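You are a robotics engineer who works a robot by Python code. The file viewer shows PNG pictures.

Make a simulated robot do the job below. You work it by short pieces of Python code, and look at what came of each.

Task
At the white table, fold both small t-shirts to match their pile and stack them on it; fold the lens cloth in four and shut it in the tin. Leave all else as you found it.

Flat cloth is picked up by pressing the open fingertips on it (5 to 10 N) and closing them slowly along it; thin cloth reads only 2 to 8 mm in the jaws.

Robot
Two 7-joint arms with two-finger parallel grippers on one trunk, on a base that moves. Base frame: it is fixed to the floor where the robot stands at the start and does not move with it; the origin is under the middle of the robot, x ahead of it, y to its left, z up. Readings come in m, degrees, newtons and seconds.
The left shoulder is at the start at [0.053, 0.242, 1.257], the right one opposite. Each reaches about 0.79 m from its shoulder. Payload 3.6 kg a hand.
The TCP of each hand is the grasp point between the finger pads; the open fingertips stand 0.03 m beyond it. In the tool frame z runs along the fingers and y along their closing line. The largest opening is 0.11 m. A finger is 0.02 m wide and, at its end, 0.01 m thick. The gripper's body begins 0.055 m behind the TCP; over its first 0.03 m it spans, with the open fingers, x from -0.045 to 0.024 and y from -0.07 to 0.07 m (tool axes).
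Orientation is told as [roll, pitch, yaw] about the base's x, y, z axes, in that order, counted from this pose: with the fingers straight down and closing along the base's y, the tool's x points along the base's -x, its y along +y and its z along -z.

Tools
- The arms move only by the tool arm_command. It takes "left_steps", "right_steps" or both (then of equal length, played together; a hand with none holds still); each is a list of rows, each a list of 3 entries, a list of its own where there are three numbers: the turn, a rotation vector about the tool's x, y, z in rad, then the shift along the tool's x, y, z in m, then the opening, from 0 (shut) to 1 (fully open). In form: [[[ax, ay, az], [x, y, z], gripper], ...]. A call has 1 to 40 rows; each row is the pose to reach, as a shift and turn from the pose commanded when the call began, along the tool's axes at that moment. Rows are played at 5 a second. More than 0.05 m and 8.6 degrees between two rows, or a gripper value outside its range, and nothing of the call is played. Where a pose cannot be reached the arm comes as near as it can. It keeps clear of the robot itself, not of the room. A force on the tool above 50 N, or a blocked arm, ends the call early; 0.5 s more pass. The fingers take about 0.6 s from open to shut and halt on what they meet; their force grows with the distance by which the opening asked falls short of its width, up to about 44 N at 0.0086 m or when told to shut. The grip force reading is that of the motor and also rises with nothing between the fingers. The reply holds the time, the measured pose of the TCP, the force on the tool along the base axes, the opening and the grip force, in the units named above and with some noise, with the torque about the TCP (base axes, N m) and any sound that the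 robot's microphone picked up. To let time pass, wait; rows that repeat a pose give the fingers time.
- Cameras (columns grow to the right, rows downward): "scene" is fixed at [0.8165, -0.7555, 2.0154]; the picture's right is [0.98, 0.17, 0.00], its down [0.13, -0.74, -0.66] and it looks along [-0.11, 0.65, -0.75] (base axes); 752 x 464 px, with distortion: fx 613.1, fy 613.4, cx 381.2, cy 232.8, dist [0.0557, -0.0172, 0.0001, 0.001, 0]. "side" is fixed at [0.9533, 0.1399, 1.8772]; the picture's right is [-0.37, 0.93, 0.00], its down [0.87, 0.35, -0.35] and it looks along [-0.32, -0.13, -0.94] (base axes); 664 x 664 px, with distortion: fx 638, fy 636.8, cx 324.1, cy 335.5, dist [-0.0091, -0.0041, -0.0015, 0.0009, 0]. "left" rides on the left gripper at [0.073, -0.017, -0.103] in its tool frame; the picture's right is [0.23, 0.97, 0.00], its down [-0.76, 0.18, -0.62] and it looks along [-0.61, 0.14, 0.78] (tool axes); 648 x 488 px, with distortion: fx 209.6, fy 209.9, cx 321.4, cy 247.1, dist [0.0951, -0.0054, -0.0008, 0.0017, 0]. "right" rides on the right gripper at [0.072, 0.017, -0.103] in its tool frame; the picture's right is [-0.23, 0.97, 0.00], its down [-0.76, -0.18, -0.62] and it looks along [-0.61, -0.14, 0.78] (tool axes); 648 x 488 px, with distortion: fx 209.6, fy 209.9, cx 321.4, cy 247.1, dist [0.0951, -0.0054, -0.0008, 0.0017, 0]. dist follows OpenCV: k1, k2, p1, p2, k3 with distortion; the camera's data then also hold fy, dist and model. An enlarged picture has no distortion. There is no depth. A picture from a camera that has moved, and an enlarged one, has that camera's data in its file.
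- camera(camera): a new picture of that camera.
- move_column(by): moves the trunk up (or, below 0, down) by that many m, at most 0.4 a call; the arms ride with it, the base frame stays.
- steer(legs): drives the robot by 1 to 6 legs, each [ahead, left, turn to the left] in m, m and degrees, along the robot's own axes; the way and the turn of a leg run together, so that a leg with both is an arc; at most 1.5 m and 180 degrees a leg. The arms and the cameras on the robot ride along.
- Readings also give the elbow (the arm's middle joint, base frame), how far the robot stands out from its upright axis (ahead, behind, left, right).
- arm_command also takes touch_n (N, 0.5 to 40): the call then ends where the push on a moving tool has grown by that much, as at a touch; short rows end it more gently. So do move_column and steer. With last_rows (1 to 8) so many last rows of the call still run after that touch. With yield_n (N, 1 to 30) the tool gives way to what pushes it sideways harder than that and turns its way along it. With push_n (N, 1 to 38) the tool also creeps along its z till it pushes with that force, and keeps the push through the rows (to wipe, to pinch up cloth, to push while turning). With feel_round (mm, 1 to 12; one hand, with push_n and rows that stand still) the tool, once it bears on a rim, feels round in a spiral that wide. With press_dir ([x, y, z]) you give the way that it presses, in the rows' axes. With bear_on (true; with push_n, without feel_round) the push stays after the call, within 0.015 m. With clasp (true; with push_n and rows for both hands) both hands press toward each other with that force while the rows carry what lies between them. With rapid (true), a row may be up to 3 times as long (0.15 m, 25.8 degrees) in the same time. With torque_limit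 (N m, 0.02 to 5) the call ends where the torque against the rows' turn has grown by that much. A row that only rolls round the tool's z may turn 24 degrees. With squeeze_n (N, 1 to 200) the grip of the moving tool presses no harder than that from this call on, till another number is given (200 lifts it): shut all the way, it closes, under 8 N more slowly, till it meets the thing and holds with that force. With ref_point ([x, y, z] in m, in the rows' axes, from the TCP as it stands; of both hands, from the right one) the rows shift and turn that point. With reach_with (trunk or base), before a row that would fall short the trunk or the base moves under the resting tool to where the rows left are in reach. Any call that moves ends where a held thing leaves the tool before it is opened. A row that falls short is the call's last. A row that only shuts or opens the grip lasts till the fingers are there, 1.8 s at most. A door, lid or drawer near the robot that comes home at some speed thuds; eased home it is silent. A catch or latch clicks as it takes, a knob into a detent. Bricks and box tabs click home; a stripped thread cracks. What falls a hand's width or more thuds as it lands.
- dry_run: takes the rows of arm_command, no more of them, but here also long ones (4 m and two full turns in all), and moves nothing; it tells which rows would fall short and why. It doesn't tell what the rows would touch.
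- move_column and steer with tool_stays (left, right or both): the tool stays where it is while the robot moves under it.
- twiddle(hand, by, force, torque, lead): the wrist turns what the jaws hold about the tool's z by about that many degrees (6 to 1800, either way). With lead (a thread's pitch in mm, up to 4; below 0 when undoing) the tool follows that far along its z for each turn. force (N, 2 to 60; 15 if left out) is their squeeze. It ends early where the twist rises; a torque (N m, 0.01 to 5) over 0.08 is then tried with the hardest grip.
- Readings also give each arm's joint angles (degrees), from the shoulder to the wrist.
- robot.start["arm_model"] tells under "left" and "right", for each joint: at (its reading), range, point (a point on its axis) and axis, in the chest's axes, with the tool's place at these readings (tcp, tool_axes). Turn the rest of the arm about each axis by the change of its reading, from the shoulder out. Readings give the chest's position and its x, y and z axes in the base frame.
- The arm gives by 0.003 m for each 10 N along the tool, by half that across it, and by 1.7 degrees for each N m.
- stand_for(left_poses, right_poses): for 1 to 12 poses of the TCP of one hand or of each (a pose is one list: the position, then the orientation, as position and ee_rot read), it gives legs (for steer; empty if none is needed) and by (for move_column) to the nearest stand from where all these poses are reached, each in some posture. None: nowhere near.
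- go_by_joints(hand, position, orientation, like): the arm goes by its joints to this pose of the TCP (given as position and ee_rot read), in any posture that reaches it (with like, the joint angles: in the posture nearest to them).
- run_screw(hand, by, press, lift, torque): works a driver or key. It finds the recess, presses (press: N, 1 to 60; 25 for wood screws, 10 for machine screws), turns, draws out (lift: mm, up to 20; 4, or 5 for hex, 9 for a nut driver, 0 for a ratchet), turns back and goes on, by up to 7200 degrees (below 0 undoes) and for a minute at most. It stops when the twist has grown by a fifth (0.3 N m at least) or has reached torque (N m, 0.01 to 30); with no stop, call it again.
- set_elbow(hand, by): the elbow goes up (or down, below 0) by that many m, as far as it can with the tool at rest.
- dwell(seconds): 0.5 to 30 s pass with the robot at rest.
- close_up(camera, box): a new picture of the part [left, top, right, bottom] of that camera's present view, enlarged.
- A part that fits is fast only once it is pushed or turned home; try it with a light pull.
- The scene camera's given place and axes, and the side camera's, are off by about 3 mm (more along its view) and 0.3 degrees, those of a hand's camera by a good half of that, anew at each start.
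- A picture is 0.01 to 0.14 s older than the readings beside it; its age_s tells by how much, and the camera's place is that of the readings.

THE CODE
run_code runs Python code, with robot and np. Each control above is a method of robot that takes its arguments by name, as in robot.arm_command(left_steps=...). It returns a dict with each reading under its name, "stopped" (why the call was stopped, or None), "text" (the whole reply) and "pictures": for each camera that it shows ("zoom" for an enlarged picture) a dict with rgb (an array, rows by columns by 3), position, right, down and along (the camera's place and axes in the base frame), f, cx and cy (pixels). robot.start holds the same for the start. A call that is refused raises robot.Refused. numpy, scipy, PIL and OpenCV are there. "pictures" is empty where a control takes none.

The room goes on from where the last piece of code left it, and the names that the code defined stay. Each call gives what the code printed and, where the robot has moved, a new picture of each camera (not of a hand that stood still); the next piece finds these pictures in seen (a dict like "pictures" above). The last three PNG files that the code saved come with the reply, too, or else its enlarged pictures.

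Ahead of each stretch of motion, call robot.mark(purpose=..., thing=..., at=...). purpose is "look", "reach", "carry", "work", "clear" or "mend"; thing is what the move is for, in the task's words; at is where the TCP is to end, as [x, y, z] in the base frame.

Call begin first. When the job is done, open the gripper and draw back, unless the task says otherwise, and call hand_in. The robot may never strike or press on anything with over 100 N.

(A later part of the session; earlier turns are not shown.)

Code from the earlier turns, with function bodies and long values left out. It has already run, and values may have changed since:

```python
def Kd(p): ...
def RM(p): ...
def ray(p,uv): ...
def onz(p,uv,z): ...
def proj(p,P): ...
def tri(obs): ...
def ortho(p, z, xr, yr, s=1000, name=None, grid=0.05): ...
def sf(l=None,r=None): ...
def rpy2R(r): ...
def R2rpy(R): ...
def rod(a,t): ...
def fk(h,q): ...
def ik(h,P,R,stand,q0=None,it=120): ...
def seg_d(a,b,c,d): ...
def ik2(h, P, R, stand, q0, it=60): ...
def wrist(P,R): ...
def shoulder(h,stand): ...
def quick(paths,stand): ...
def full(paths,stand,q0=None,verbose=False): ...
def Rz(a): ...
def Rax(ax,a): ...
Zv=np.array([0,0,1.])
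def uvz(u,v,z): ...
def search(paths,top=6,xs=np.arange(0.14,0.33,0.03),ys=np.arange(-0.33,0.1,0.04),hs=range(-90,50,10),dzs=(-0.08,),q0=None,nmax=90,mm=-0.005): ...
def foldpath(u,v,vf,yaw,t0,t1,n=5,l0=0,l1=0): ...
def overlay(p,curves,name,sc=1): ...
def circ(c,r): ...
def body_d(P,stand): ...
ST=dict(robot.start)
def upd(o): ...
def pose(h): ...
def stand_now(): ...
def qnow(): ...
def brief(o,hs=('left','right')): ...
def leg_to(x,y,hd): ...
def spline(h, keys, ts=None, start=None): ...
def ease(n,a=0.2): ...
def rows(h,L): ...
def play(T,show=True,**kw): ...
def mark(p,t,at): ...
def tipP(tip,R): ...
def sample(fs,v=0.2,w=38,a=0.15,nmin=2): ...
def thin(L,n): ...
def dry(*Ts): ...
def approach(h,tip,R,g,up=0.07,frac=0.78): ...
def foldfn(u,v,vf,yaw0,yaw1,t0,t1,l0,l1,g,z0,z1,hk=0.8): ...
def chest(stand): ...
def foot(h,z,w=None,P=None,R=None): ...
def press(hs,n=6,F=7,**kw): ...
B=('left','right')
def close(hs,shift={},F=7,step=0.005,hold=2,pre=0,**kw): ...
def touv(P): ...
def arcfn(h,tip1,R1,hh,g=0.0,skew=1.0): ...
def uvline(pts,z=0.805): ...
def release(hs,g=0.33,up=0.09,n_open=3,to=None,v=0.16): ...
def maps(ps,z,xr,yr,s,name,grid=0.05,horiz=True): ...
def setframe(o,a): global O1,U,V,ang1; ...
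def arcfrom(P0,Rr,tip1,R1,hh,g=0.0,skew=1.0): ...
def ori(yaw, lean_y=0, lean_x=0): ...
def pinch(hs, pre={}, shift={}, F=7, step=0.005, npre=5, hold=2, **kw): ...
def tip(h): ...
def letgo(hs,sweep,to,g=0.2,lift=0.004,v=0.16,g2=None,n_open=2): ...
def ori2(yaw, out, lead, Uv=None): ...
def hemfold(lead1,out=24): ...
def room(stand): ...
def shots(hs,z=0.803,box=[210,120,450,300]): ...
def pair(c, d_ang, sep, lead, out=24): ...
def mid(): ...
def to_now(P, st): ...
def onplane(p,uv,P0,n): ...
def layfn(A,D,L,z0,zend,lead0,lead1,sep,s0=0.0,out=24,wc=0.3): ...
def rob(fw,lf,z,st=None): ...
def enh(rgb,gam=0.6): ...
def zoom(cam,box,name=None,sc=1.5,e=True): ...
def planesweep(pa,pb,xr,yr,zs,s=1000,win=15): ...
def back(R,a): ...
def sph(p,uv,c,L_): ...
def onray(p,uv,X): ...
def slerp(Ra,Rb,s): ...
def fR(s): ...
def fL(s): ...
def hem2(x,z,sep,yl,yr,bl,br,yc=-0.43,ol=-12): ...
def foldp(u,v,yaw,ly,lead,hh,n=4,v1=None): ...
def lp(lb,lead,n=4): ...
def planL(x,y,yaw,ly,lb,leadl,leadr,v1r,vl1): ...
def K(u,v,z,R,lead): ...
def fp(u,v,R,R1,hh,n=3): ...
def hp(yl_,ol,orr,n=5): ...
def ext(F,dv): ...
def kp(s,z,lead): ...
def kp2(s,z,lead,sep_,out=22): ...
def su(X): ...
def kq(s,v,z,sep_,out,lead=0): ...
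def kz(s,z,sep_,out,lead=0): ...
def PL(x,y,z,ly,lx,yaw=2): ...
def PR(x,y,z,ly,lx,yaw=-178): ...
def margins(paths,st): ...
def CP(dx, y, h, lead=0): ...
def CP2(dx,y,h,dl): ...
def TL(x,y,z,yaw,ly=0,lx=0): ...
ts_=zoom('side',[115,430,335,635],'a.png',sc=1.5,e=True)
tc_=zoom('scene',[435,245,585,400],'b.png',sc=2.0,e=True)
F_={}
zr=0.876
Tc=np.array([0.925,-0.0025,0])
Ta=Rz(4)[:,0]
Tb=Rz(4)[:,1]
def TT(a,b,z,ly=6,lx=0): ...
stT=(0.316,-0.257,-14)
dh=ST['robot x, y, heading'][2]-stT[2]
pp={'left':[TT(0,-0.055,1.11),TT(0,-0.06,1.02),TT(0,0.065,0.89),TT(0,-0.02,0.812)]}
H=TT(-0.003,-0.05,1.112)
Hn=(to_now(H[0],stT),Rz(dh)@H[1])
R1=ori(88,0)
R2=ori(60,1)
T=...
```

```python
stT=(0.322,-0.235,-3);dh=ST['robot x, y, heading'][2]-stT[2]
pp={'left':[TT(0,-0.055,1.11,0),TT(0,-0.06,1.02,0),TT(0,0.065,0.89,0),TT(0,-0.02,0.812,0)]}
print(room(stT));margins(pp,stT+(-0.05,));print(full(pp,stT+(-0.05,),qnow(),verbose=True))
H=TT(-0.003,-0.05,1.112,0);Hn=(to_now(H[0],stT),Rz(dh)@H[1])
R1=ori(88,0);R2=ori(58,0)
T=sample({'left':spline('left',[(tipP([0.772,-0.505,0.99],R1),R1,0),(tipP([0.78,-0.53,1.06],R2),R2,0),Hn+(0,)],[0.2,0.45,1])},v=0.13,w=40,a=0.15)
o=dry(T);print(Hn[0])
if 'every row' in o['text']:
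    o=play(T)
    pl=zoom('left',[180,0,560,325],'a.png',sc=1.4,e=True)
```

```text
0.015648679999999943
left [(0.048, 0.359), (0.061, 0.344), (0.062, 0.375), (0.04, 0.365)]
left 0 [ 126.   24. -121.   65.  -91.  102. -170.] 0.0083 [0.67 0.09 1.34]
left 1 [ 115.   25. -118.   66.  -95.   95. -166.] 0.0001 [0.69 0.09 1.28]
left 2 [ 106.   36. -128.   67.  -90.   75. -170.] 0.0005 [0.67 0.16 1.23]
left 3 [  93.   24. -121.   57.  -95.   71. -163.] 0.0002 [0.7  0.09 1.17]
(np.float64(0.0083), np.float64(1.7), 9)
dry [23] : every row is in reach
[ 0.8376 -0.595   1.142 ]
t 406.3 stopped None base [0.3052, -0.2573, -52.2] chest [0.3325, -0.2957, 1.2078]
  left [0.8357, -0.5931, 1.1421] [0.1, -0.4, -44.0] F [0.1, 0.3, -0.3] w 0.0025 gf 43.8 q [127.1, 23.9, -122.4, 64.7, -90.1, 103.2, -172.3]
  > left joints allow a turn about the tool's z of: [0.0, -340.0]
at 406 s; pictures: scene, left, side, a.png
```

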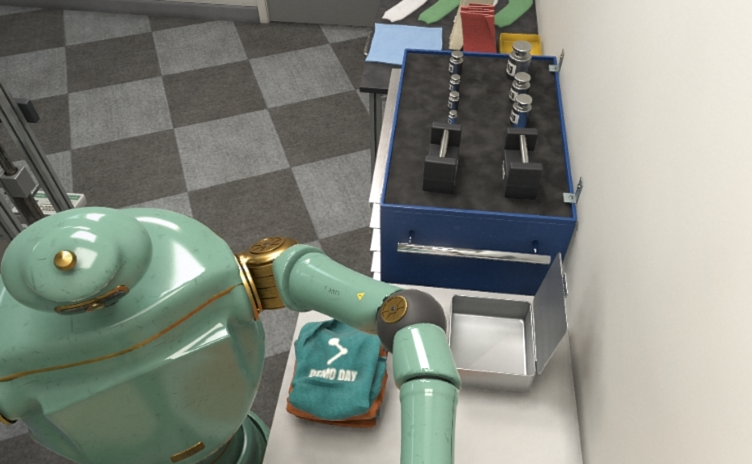

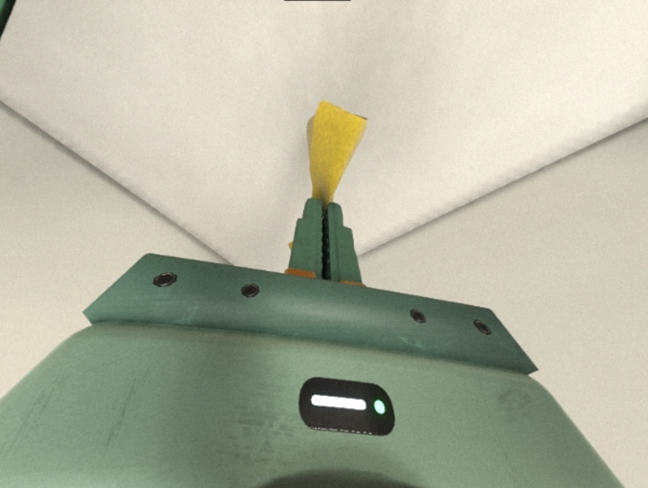

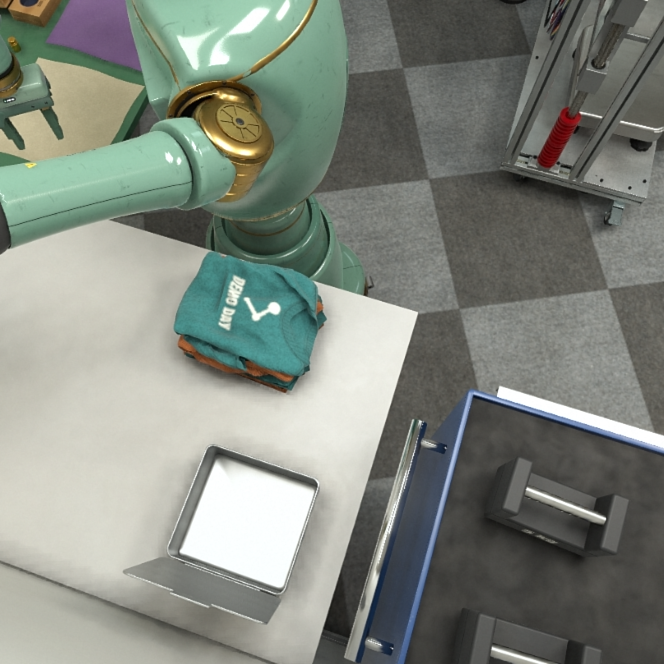

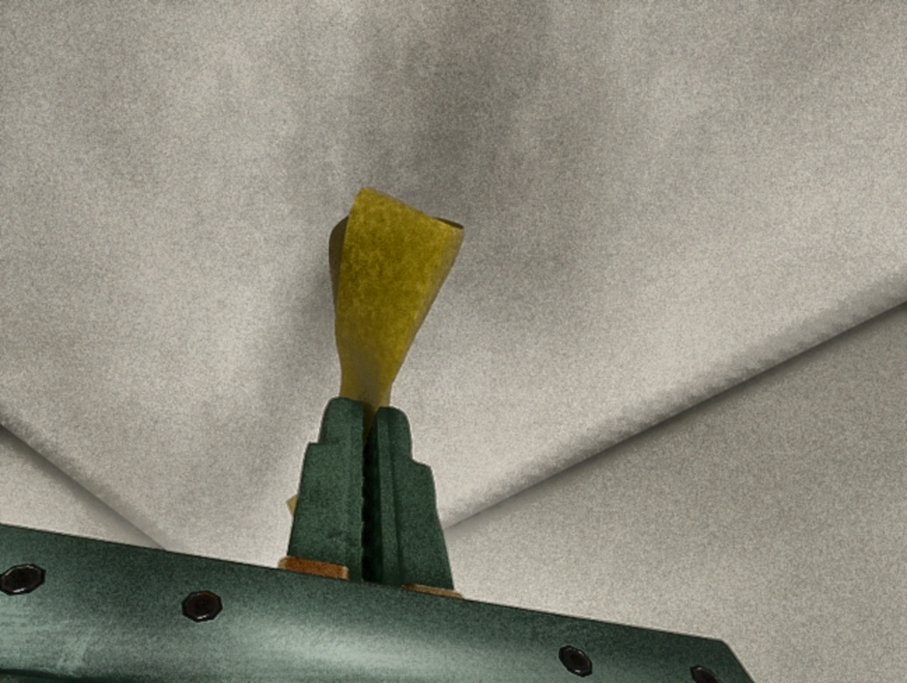

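```python
for st in [(0.322,-0.235,-3),(0.32,-0.245,-14),(0.32,-0.245,-22),(0.32,-0.20,-14),(0.32,-0.20,-25),(0.32,-0.24,-30)]:
    for yaw in (4,9):
        pp={'left':[(P,Rz(yaw-4)@R) for P,R in [TT(0,-0.055,1.11,0),TT(0,-0.06,1.02,0),TT(0,0.065,0.89,0),TT(0,-0.02,0.812,0)]]}
        print(st,yaw,round(room(st),3),round(float(quick(pp,st+(-0.05,))),3),full(pp,st+(-0.05,),qnow()))
```

```text
(0.322, -0.235, -3) 4 0.016 0.04 (np.float64(0.0083), np.float64(1.7), 9)
(0.322, -0.235, -3) 9 0.016 0.04 (np.float64(0.0001), np.float64(1.7), 9)
(0.32, -0.245, -14) 4 0.018 0.08 (np.float64(0.0001), np.float64(2.7), 9)
(0.32, -0.245, -14) 9 0.018 0.08 (np.float64(0.0001), np.float64(7.6), 9)
(0.32, -0.245, -22) 4 0.018 0.107 (np.float64(0.0001), np.float64(4.3), 9)
(0.32, -0.245, -22) 9 0.018 0.107 (np.float64(0.0001), np.float64(9.1), 9)
(0.32, -0.2, -14) 4 0.016 0.079 (np.float64(0.0001), np.float64(7.3), 9)
(0.32, -0.2, -14) 9 0.016 0.079 (np.float64(0.0001), np.float64(12.2), 9)
(0.32, -0.2, -25) 4 0.016 0.117 (np.float64(0.0001), np.float64(10.2), 9)
(0.32, -0.2, -25) 9 0.016 0.117 (np.float64(0.0001), np.float64(15.1), 9)
(0.32, -0.24, -30) 4 0.018 0.13 (np.float64(0.0001), np.float64(2.1), 9)
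(0.32, -0.24, -30) 9 0.018 0.13 (np.float64(0.0001), np.float64(6.9), 9)
at 406 s; pictures: none, as the robot has not moved
```

```python
stT=(0.319,-0.20,-22)
o=upd(robot.steer(legs=[leg_to(*stT)]));brief(o,B)
H=TT(-0.002,-0.045,1.108,0)
T=sample({'left':spline('left',[H+(0,)],[1])},v=0.11,w=30,a=0.35)
T2={'left':[k+(0,) for k in (TT(0,-0.06,1.02,0),TT(0,0.065,0.89,0),TT(0,-0.02,0.812,0))]}
o=dry(T,T2)
if 'every row' in o['text']:
    o=play(T)
    pl=zoom('left',[180,0,560,325],'a.png',sc=1.3,e=True)
    psd=zoom('side',[115,380,335,600],'b.png',sc=1.2,e=True)
    psc=zoom('scene',[420,220,600,400],'c.png',sc=1.4,e=True)
```

```text
t 410.2 stopped None base [0.315, -0.2028, -21.9] chest [0.3614, -0.2189, 1.2079]
  left [0.9461, -0.2229, 1.1422] [0.1, -0.4, -13.9] F [-0.3, 0.3, -0.2] w 0.0025 gf 44.1 q [127.0, 23.8, -122.2, 64.6, -90.3, 103.4, -172.5]
  right [0.6388, -0.3643, 1.0202] [-0.4, 3.1, -110.0] F [-0.4, 0.0, -0.1] w 0.0547 gf 0.2 q [107.5, 21.1, -99.1, 119.0, -111.9, 92.8, -23.0]
dry [11, 3] : every row is in reach
t 412.8 stopped None base [0.315, -0.2029, -21.9] chest [0.3614, -0.2196, 1.2079]
  left [0.9257, -0.0484, 1.1385] [0.3, 0.2, 4.1] F [0.0, -0.1, -0.4] w 0.0025 gf 43.6 q [138.1, 52.2, -127.8, 87.3, -100.4, 106.8, -161.4]
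  > left joints allow a turn about the tool's z of: [10.0, -340.0]
at 413 s; pictures: scene, right, left, side, a.png, b.png, c.png
```

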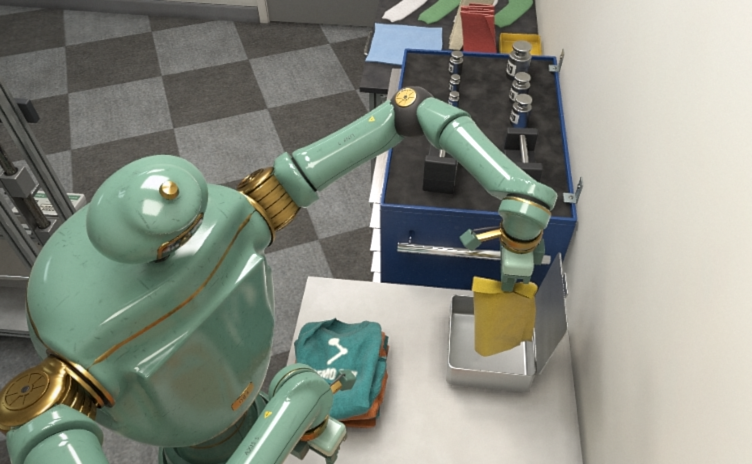

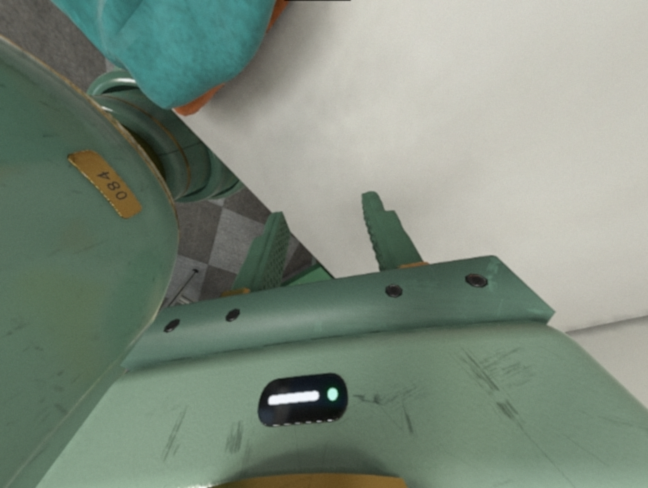

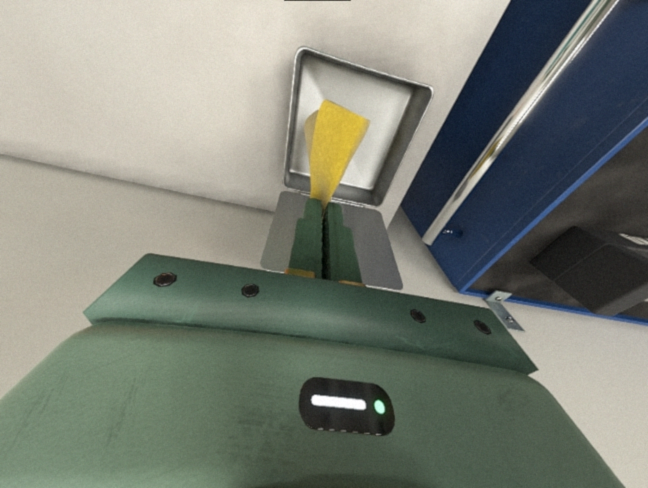

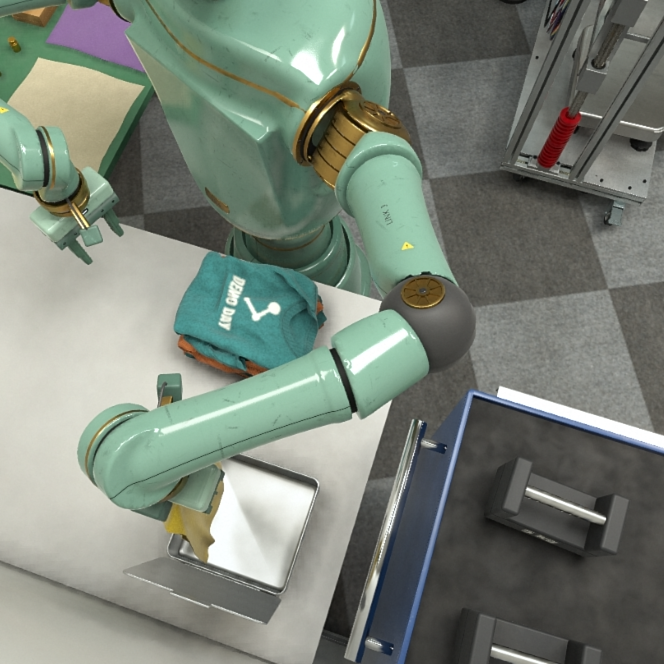

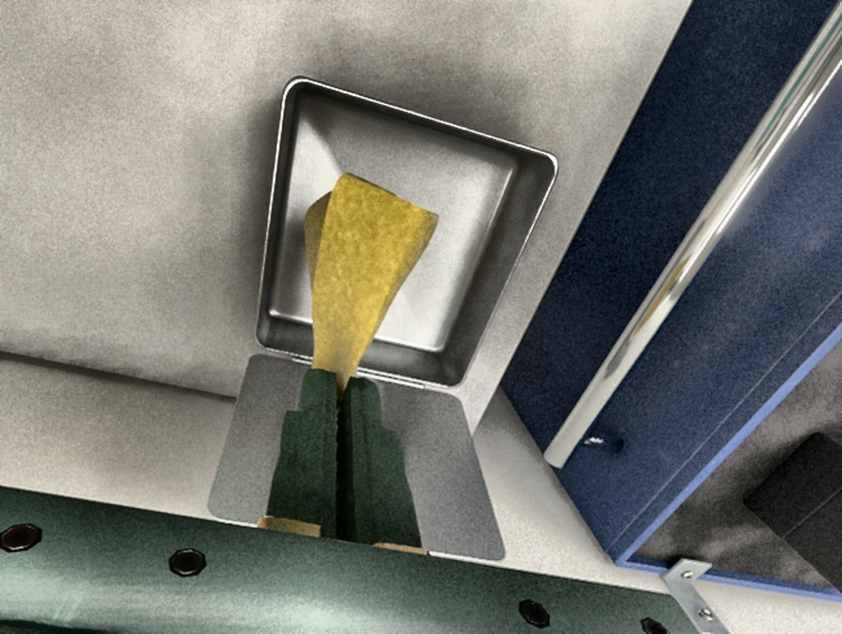

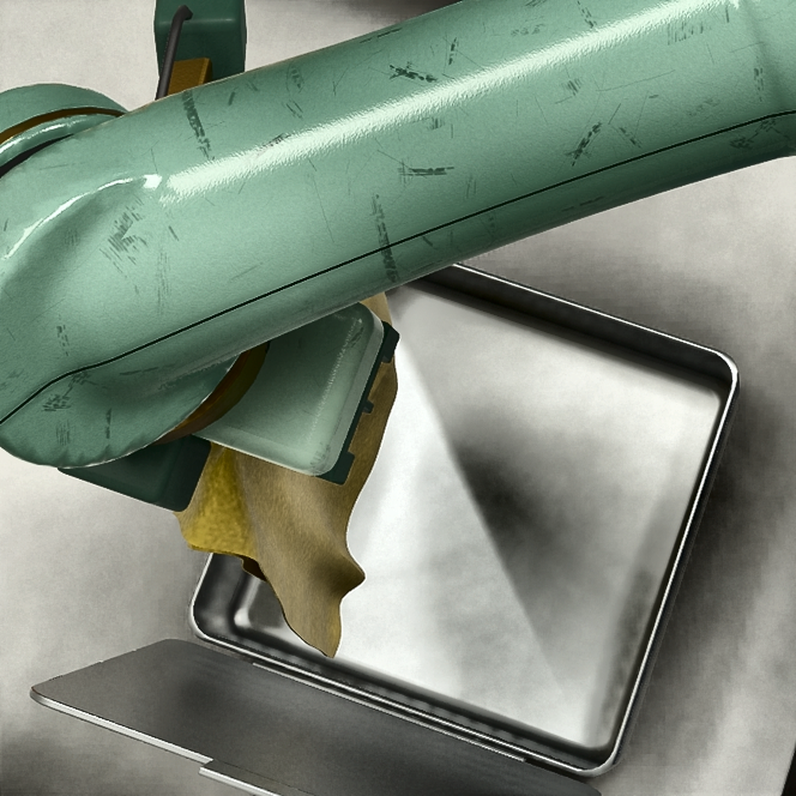

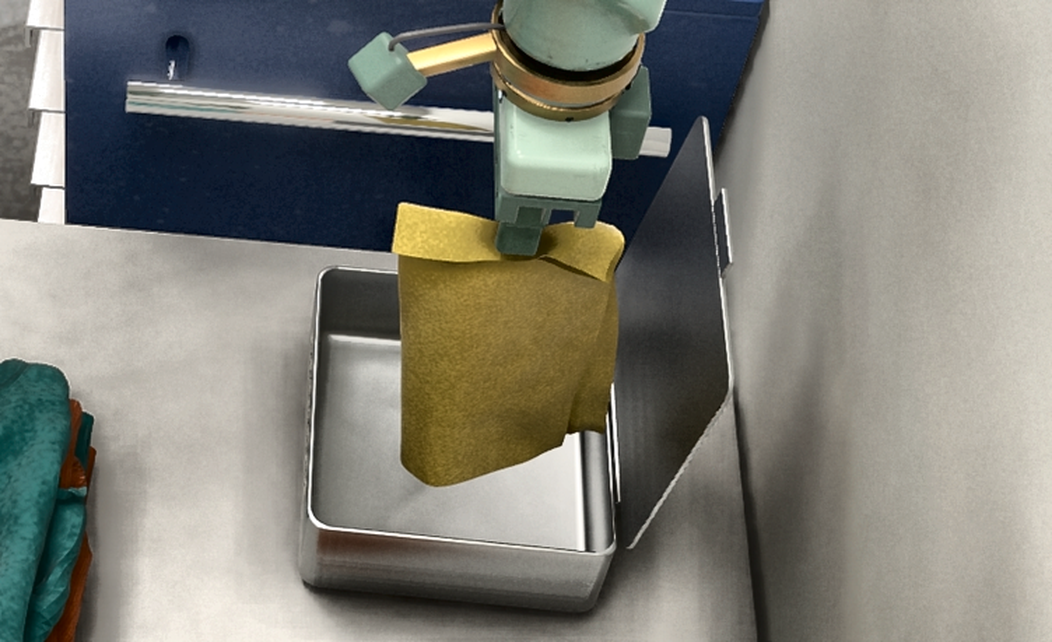

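```python
def ab(X):d=X-Tc;return (round(float(d@Ta),3),round(float(d@Tb),3),round(float(X[2]),3))
def t3(*obs):
    X,e=tri([(p_,np.array(q)/s_) for p_,q,s_ in obs]);return ab(X),e
print('far corner',t3((psd,(333,655),1.2),(psc,(606,430),1.4)))
print('ridge end',t3((psd,(365,578),1.2),(psc,(568,432),1.4)))
print('near corner',t3((pl,(437,215),1.3),(psc,(402,462),1.4)))
print('bulge',t3((pl,(307,218),1.3),(psc,(437,486),1.4)))
print('top near',t3((pl,(345,174),1.3),(psc,(400,204),1.4)),t3((pl,(345,174),1.3),(psc,(393,252),1.4)))
print(ab(tip('left')))
zoom('left',[280,80,400,200],'a.png',sc=1.2,e=True)
```

```text
far corner ((0.079, -0.027, 0.9), [0.0027, 0.0027])
ridge end ((0.053, -0.027, 0.896), [0.0078, 0.0078])
near corner ((-0.019, 0.061, 0.699), [0.0043, 0.0043])
bulge ((-0.018, -0.07, 0.89), [0.0019, 0.0019])
top near ((-0.067, -0.06, 1.14), [0.0016, 0.0016]) ((-0.065, -0.058, 1.097), [0.0006, 0.0006])
(-0.003, -0.046, 1.109)
at 413 s; pictures: a.png
```

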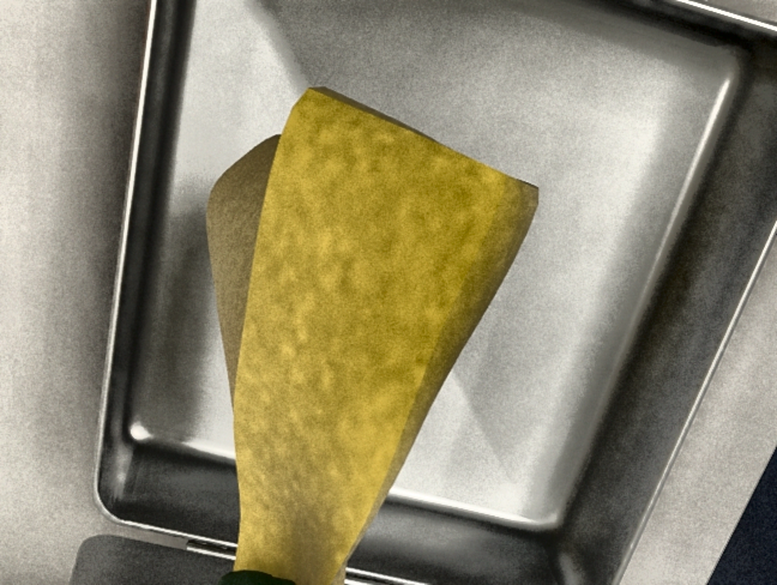

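```python
ks=[TT(-0.02,-0.056,1.085,0),TT(-0.021,-0.06,1.03,0),TT(-0.019,-0.032,1.0,0),TT(-0.012,0.018,0.958,0),TT(-0.006,0.056,0.918,0),TT(-0.004,0.068,0.897,0)]
T=sample({'left':spline('left',[k+(0,) for k in ks],[0.12,0.32,0.47,0.71,0.91,1])},v=0.08,a=0.2)
o=dry(T)
if 'every row' in o['text']:
    mark('work','lens cloth second fold, into the tin',ks[-1][0])
    o=play(T)
    pl=zoom('left',[100,0,480,285],'a.png',sc=1.3,e=True)
    psd=zoom('side',[135,420,335,620],'b.png',sc=1.2,e=True)
    psc=zoom('scene',[430,270,570,400],'c.png',sc=1.4,e=True)
```

```text
dry [21] : every row is in reach
t 417.9 stopped None base [0.315, -0.2029, -21.9] chest [0.3614, -0.2195, 1.2071]
  left [0.9177, 0.0641, 0.9263] [-0.4, -0.2, 3.9] F [-0.1, 0.0, 0.1] w 0.0025 gf 44.5 q [111.9, 71.1, -124.9, 91.7, -108.7, 80.8, -158.8]
  > left joints allow a turn about the tool's z of: [10.0, -330.0]
at 418 s; pictures: scene, left, side, a.png, b.png, c.png
```

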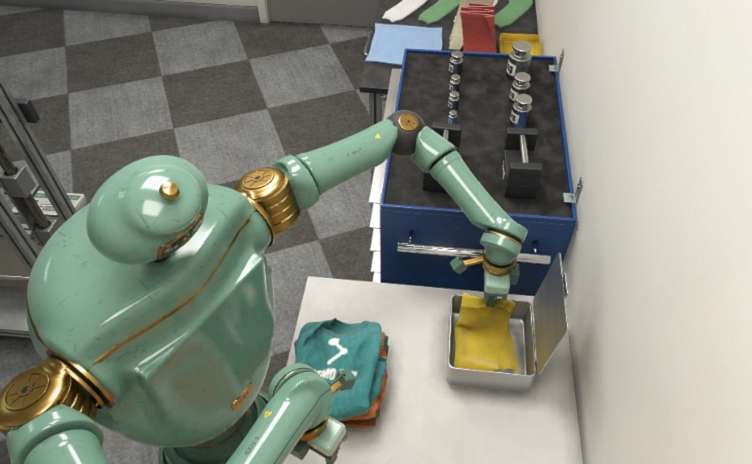

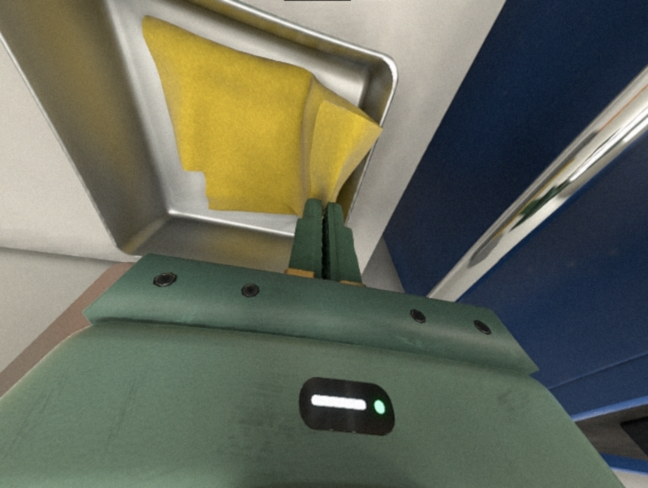

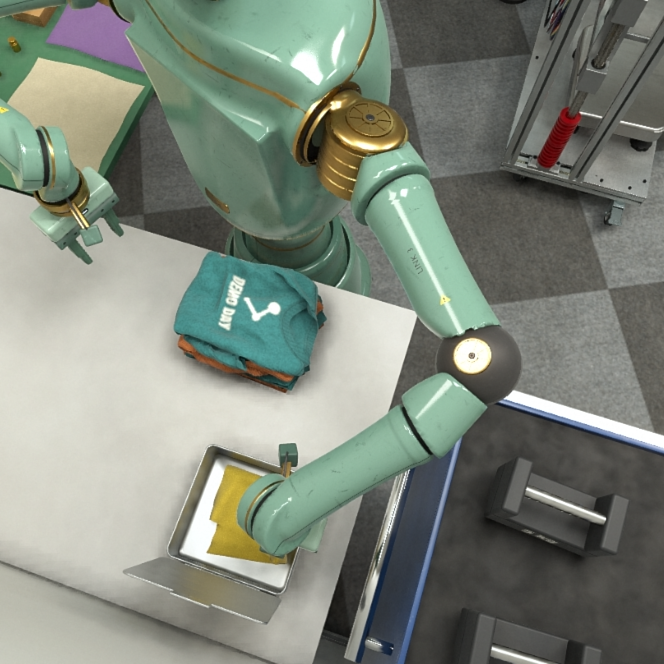

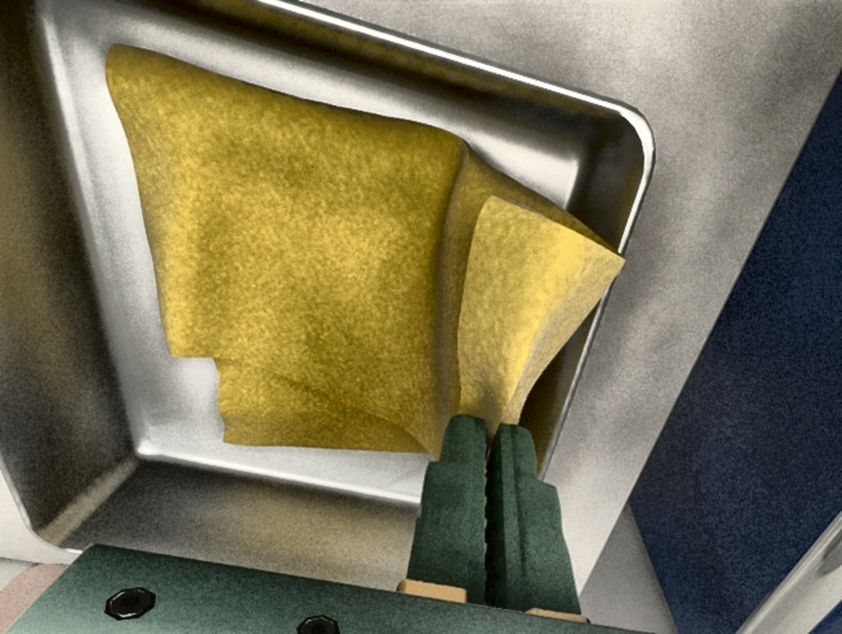

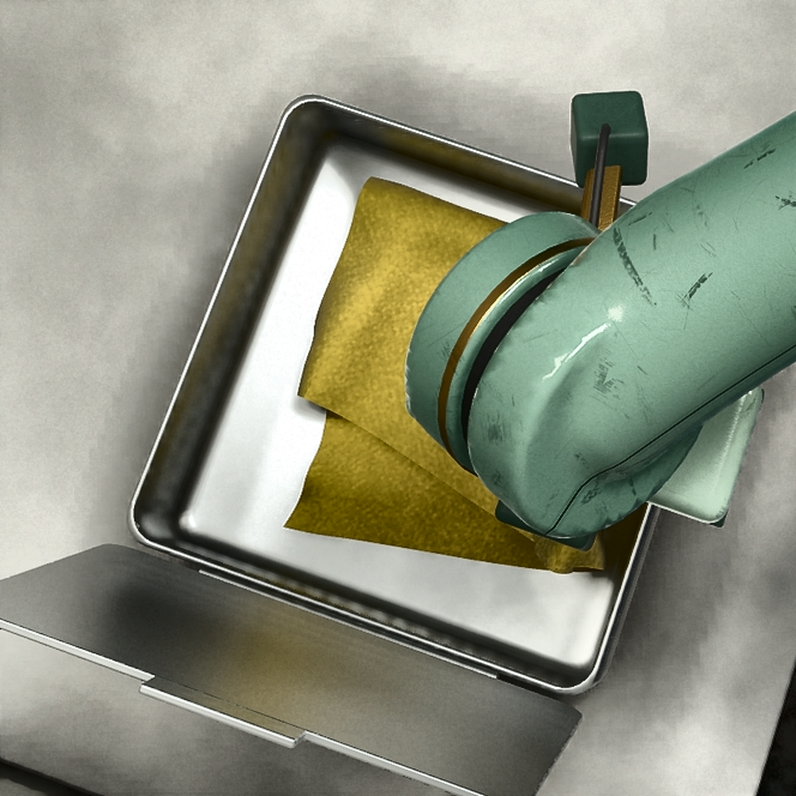

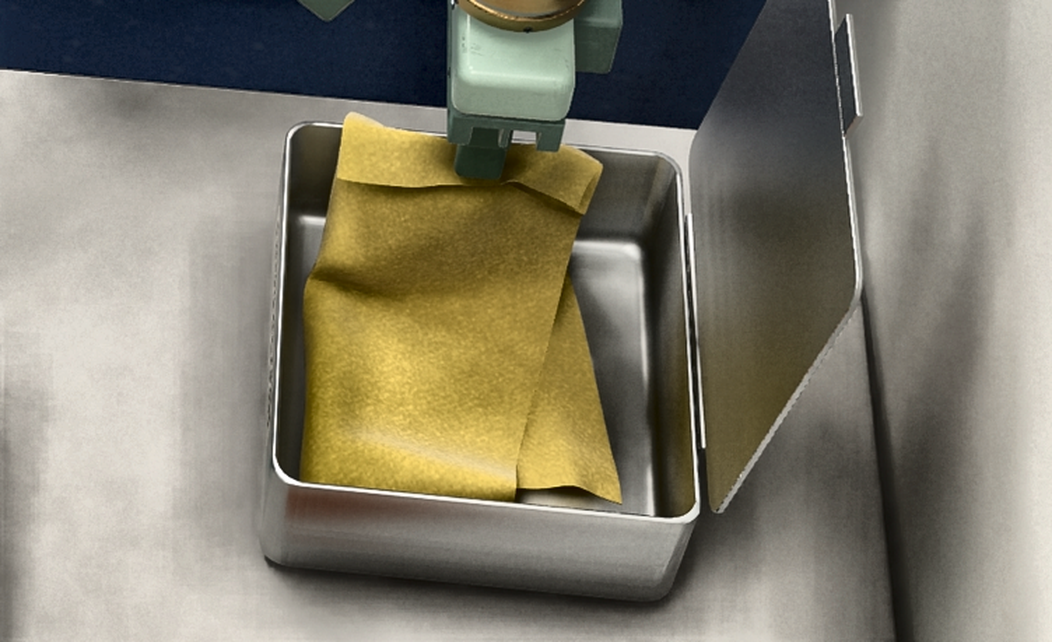

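```python
print('upper corner',t3((psd,(298,396),1.2),(pl,(172,356),1.3)))
print('lower corner',t3((psd,(285,527),1.2),(pl,(224,442),1.3),(psc,(622,503),1.4)))
print('fold end',t3((psd,(368,179),1.2),(pl,(110,47),1.3)))
print('kink',t3((psc,(308,278),1.4),(pl,(465,143),1.3)))
print('tail near',t3((psc,(337,178),1.4),(pl,(490,197),1.3)),'ridge near',t3((psc,(348,113),1.4),(pl,(625,261),1.3)))
print('tail far',ab(onz(psc,np.array((585,213))/1.4,0.885)),'lower far edge',ab(onz(psd,np.array((560,572))/1.2,0.806)),ab(onz(psd,np.array((603,570))/1.2,0.85)))
zoom('left',[120,0,340,230],'a.png',sc=1.6,e=True)
```

```text
upper corner ((0.02, -0.057, 0.832), [0.0003, 0.0003])
lower corner ((0.07, -0.05, 0.808), [0.0026, 0.0018, 0.0014])
fold end ((-0.07, -0.062, 0.829), [0.0006, 0.0006])
kink ((-0.072, 0.043, 0.822), [0.0001, 0.0001])
tail near ((-0.065, 0.053, 0.888), [0.0001, 0.0001]) ridge near ((-0.06, 0.089, 0.889), [0.0006, 0.0006])
tail far (0.045, 0.048, 0.885) lower far edge (0.051, 0.063, 0.806) (0.044, 0.082, 0.85)
at 418 s; pictures: a.png
```

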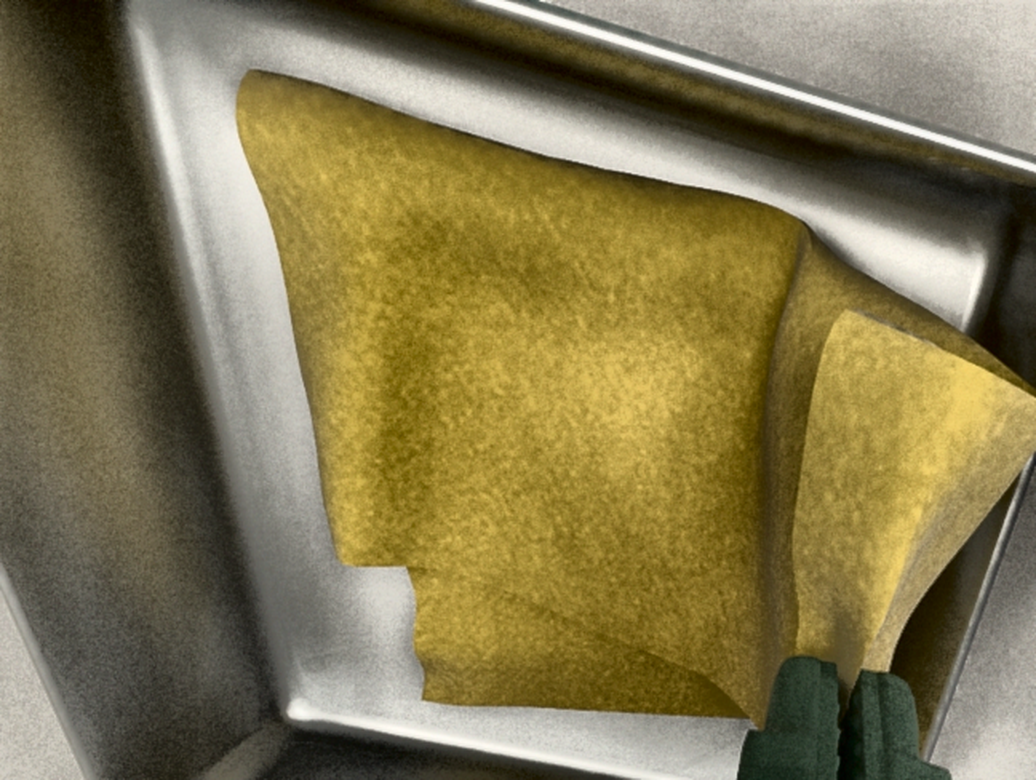

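```python
ks=[TT(-0.007,0.062,0.95,0),TT(-0.012,0.058,1.005,0),TT(-0.014,0.058,1.045,0)]
T=sample({'left':spline('left',[k+(0,) for k in ks],[0.36,0.73,1])},v=0.08,a=0.25)
o=dry(T)
if 'every row' in o['text']:
    mark('mend','lens cloth',ks[-1][0])
    o=play(T)
    pl=zoom('left',[150,0,480,250],'a.png',sc=1.3,e=True)
    psd=zoom('side',[135,420,335,620],'b.png',sc=1.2,e=True)
    psc=zoom('scene',[430,250,570,390],'c.png',sc=1.4,e=True)
```

```text
dry [12] : every row is in reach
t 420.9 stopped None base [0.315, -0.2029, -21.9] chest [0.3614, -0.2197, 1.2071]
  left [0.9065, 0.0537, 1.0749] [0.1, -0.2, 3.7] F [-0.1, 0.1, -0.1] w 0.0025 gf 43.7 q [131.9, 73.0, -121.5, 96.5, -116.2, 110.3, -169.2]
  > left joints allow a turn about the tool's z of: [0.0, -350.0]
at 422 s; pictures: scene, left, side, a.png, b.png, c.png
```

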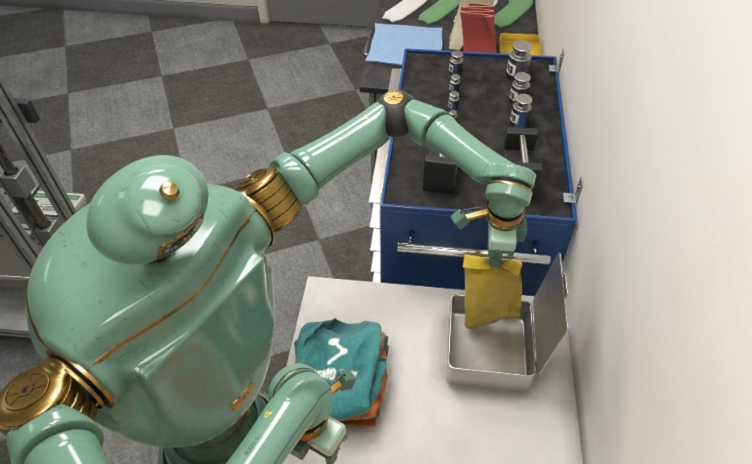

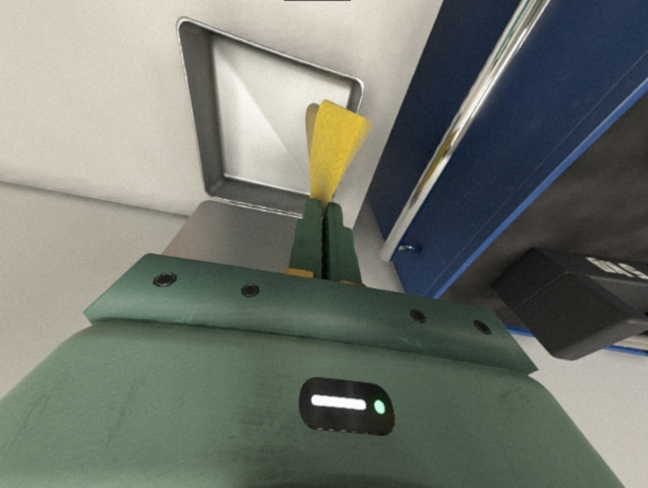

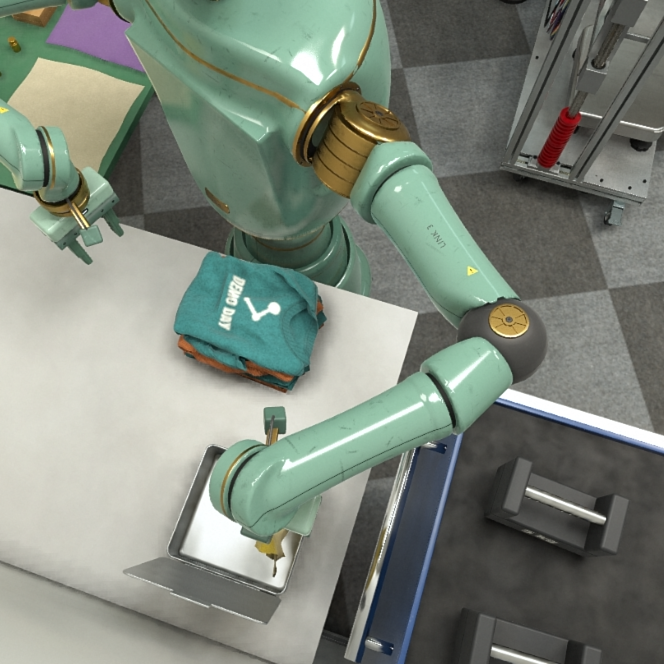

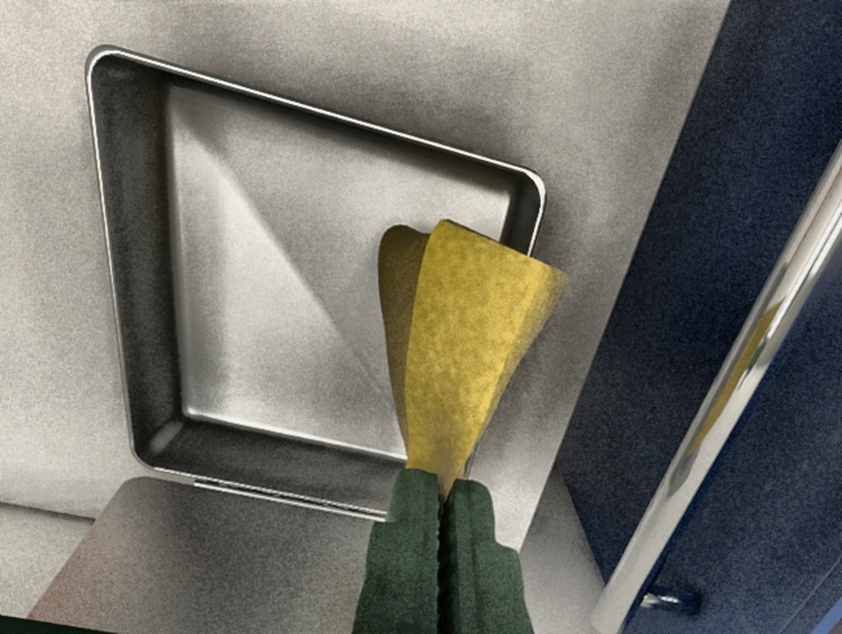

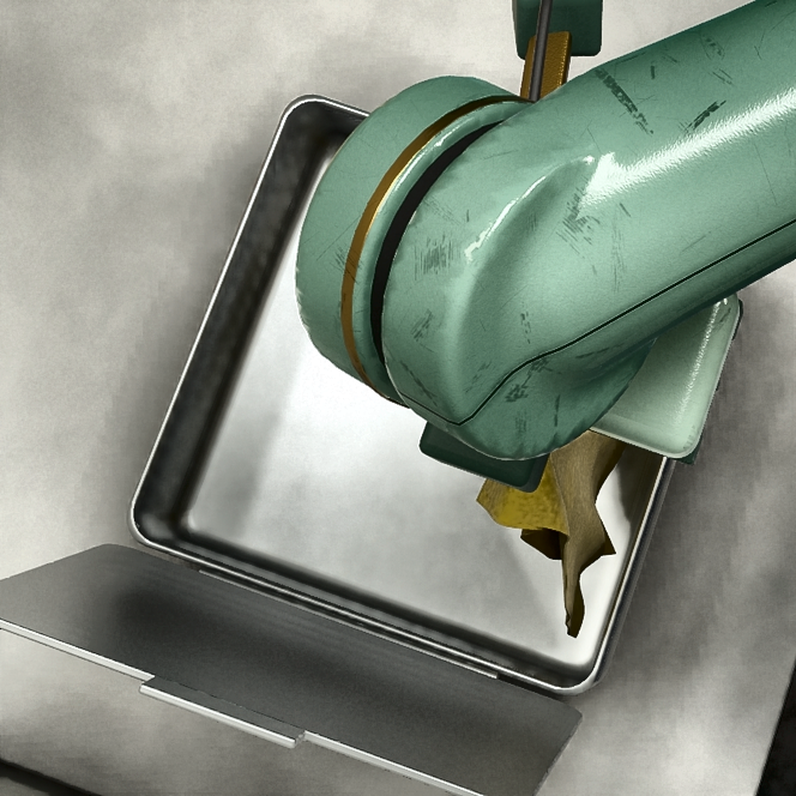

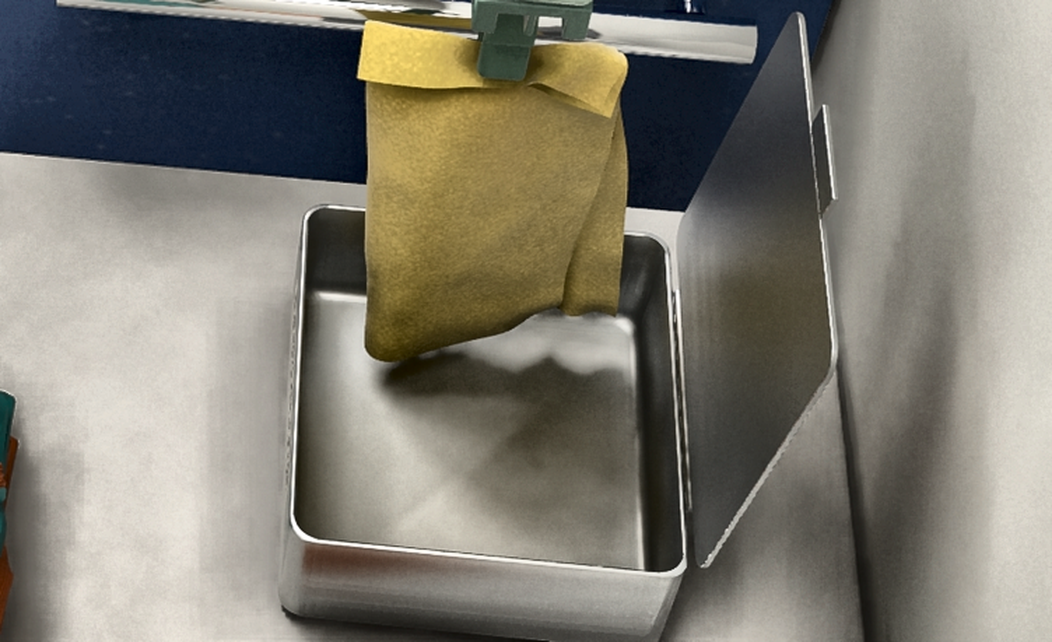

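```python
ks=[TT(-0.014,0.06,1.027,0),TT(-0.012,0.032,1.0,0),TT(-0.008,-0.018,0.958,0),TT(-0.003,-0.056,0.918,0),TT(-0.001,-0.068,0.897,0)]
T=sample({'left':spline('left',[k+(0,) for k in ks],[0.1,0.3,0.62,0.88,1])},v=0.08,a=0.2)
o=dry(T)
if 'every row' in o['text']:
    mark('work','lens cloth second fold, into the tin',ks[-1][0])
    o=play(T)
    pl=zoom('left',[250,20,600,285],'a.png',sc=1.5,e=True)
    psd=zoom('side',[135,420,335,620],'b.png',sc=1.2,e=True)
    psc=zoom('scene',[430,270,570,400],'c.png',sc=1.4,e=True)
```

```text
dry [15] : every row is in reach
t 426.4 stopped None base [0.315, -0.2029, -21.9] chest [0.3615, -0.2195, 1.2078]
  left [0.9293, -0.0699, 0.927] [0.1, 0.0, 4.3] F [-0.1, 0.2, 0.2] w 0.0025 gf 43.4 q [104.8, 52.8, -117.4, 88.1, -107.9, 81.4, -143.7]
  > left joints allow a turn about the tool's z of: [30.0, -340.0]
at 426 s; pictures: scene, left, side, a.png, b.png, c.png
```

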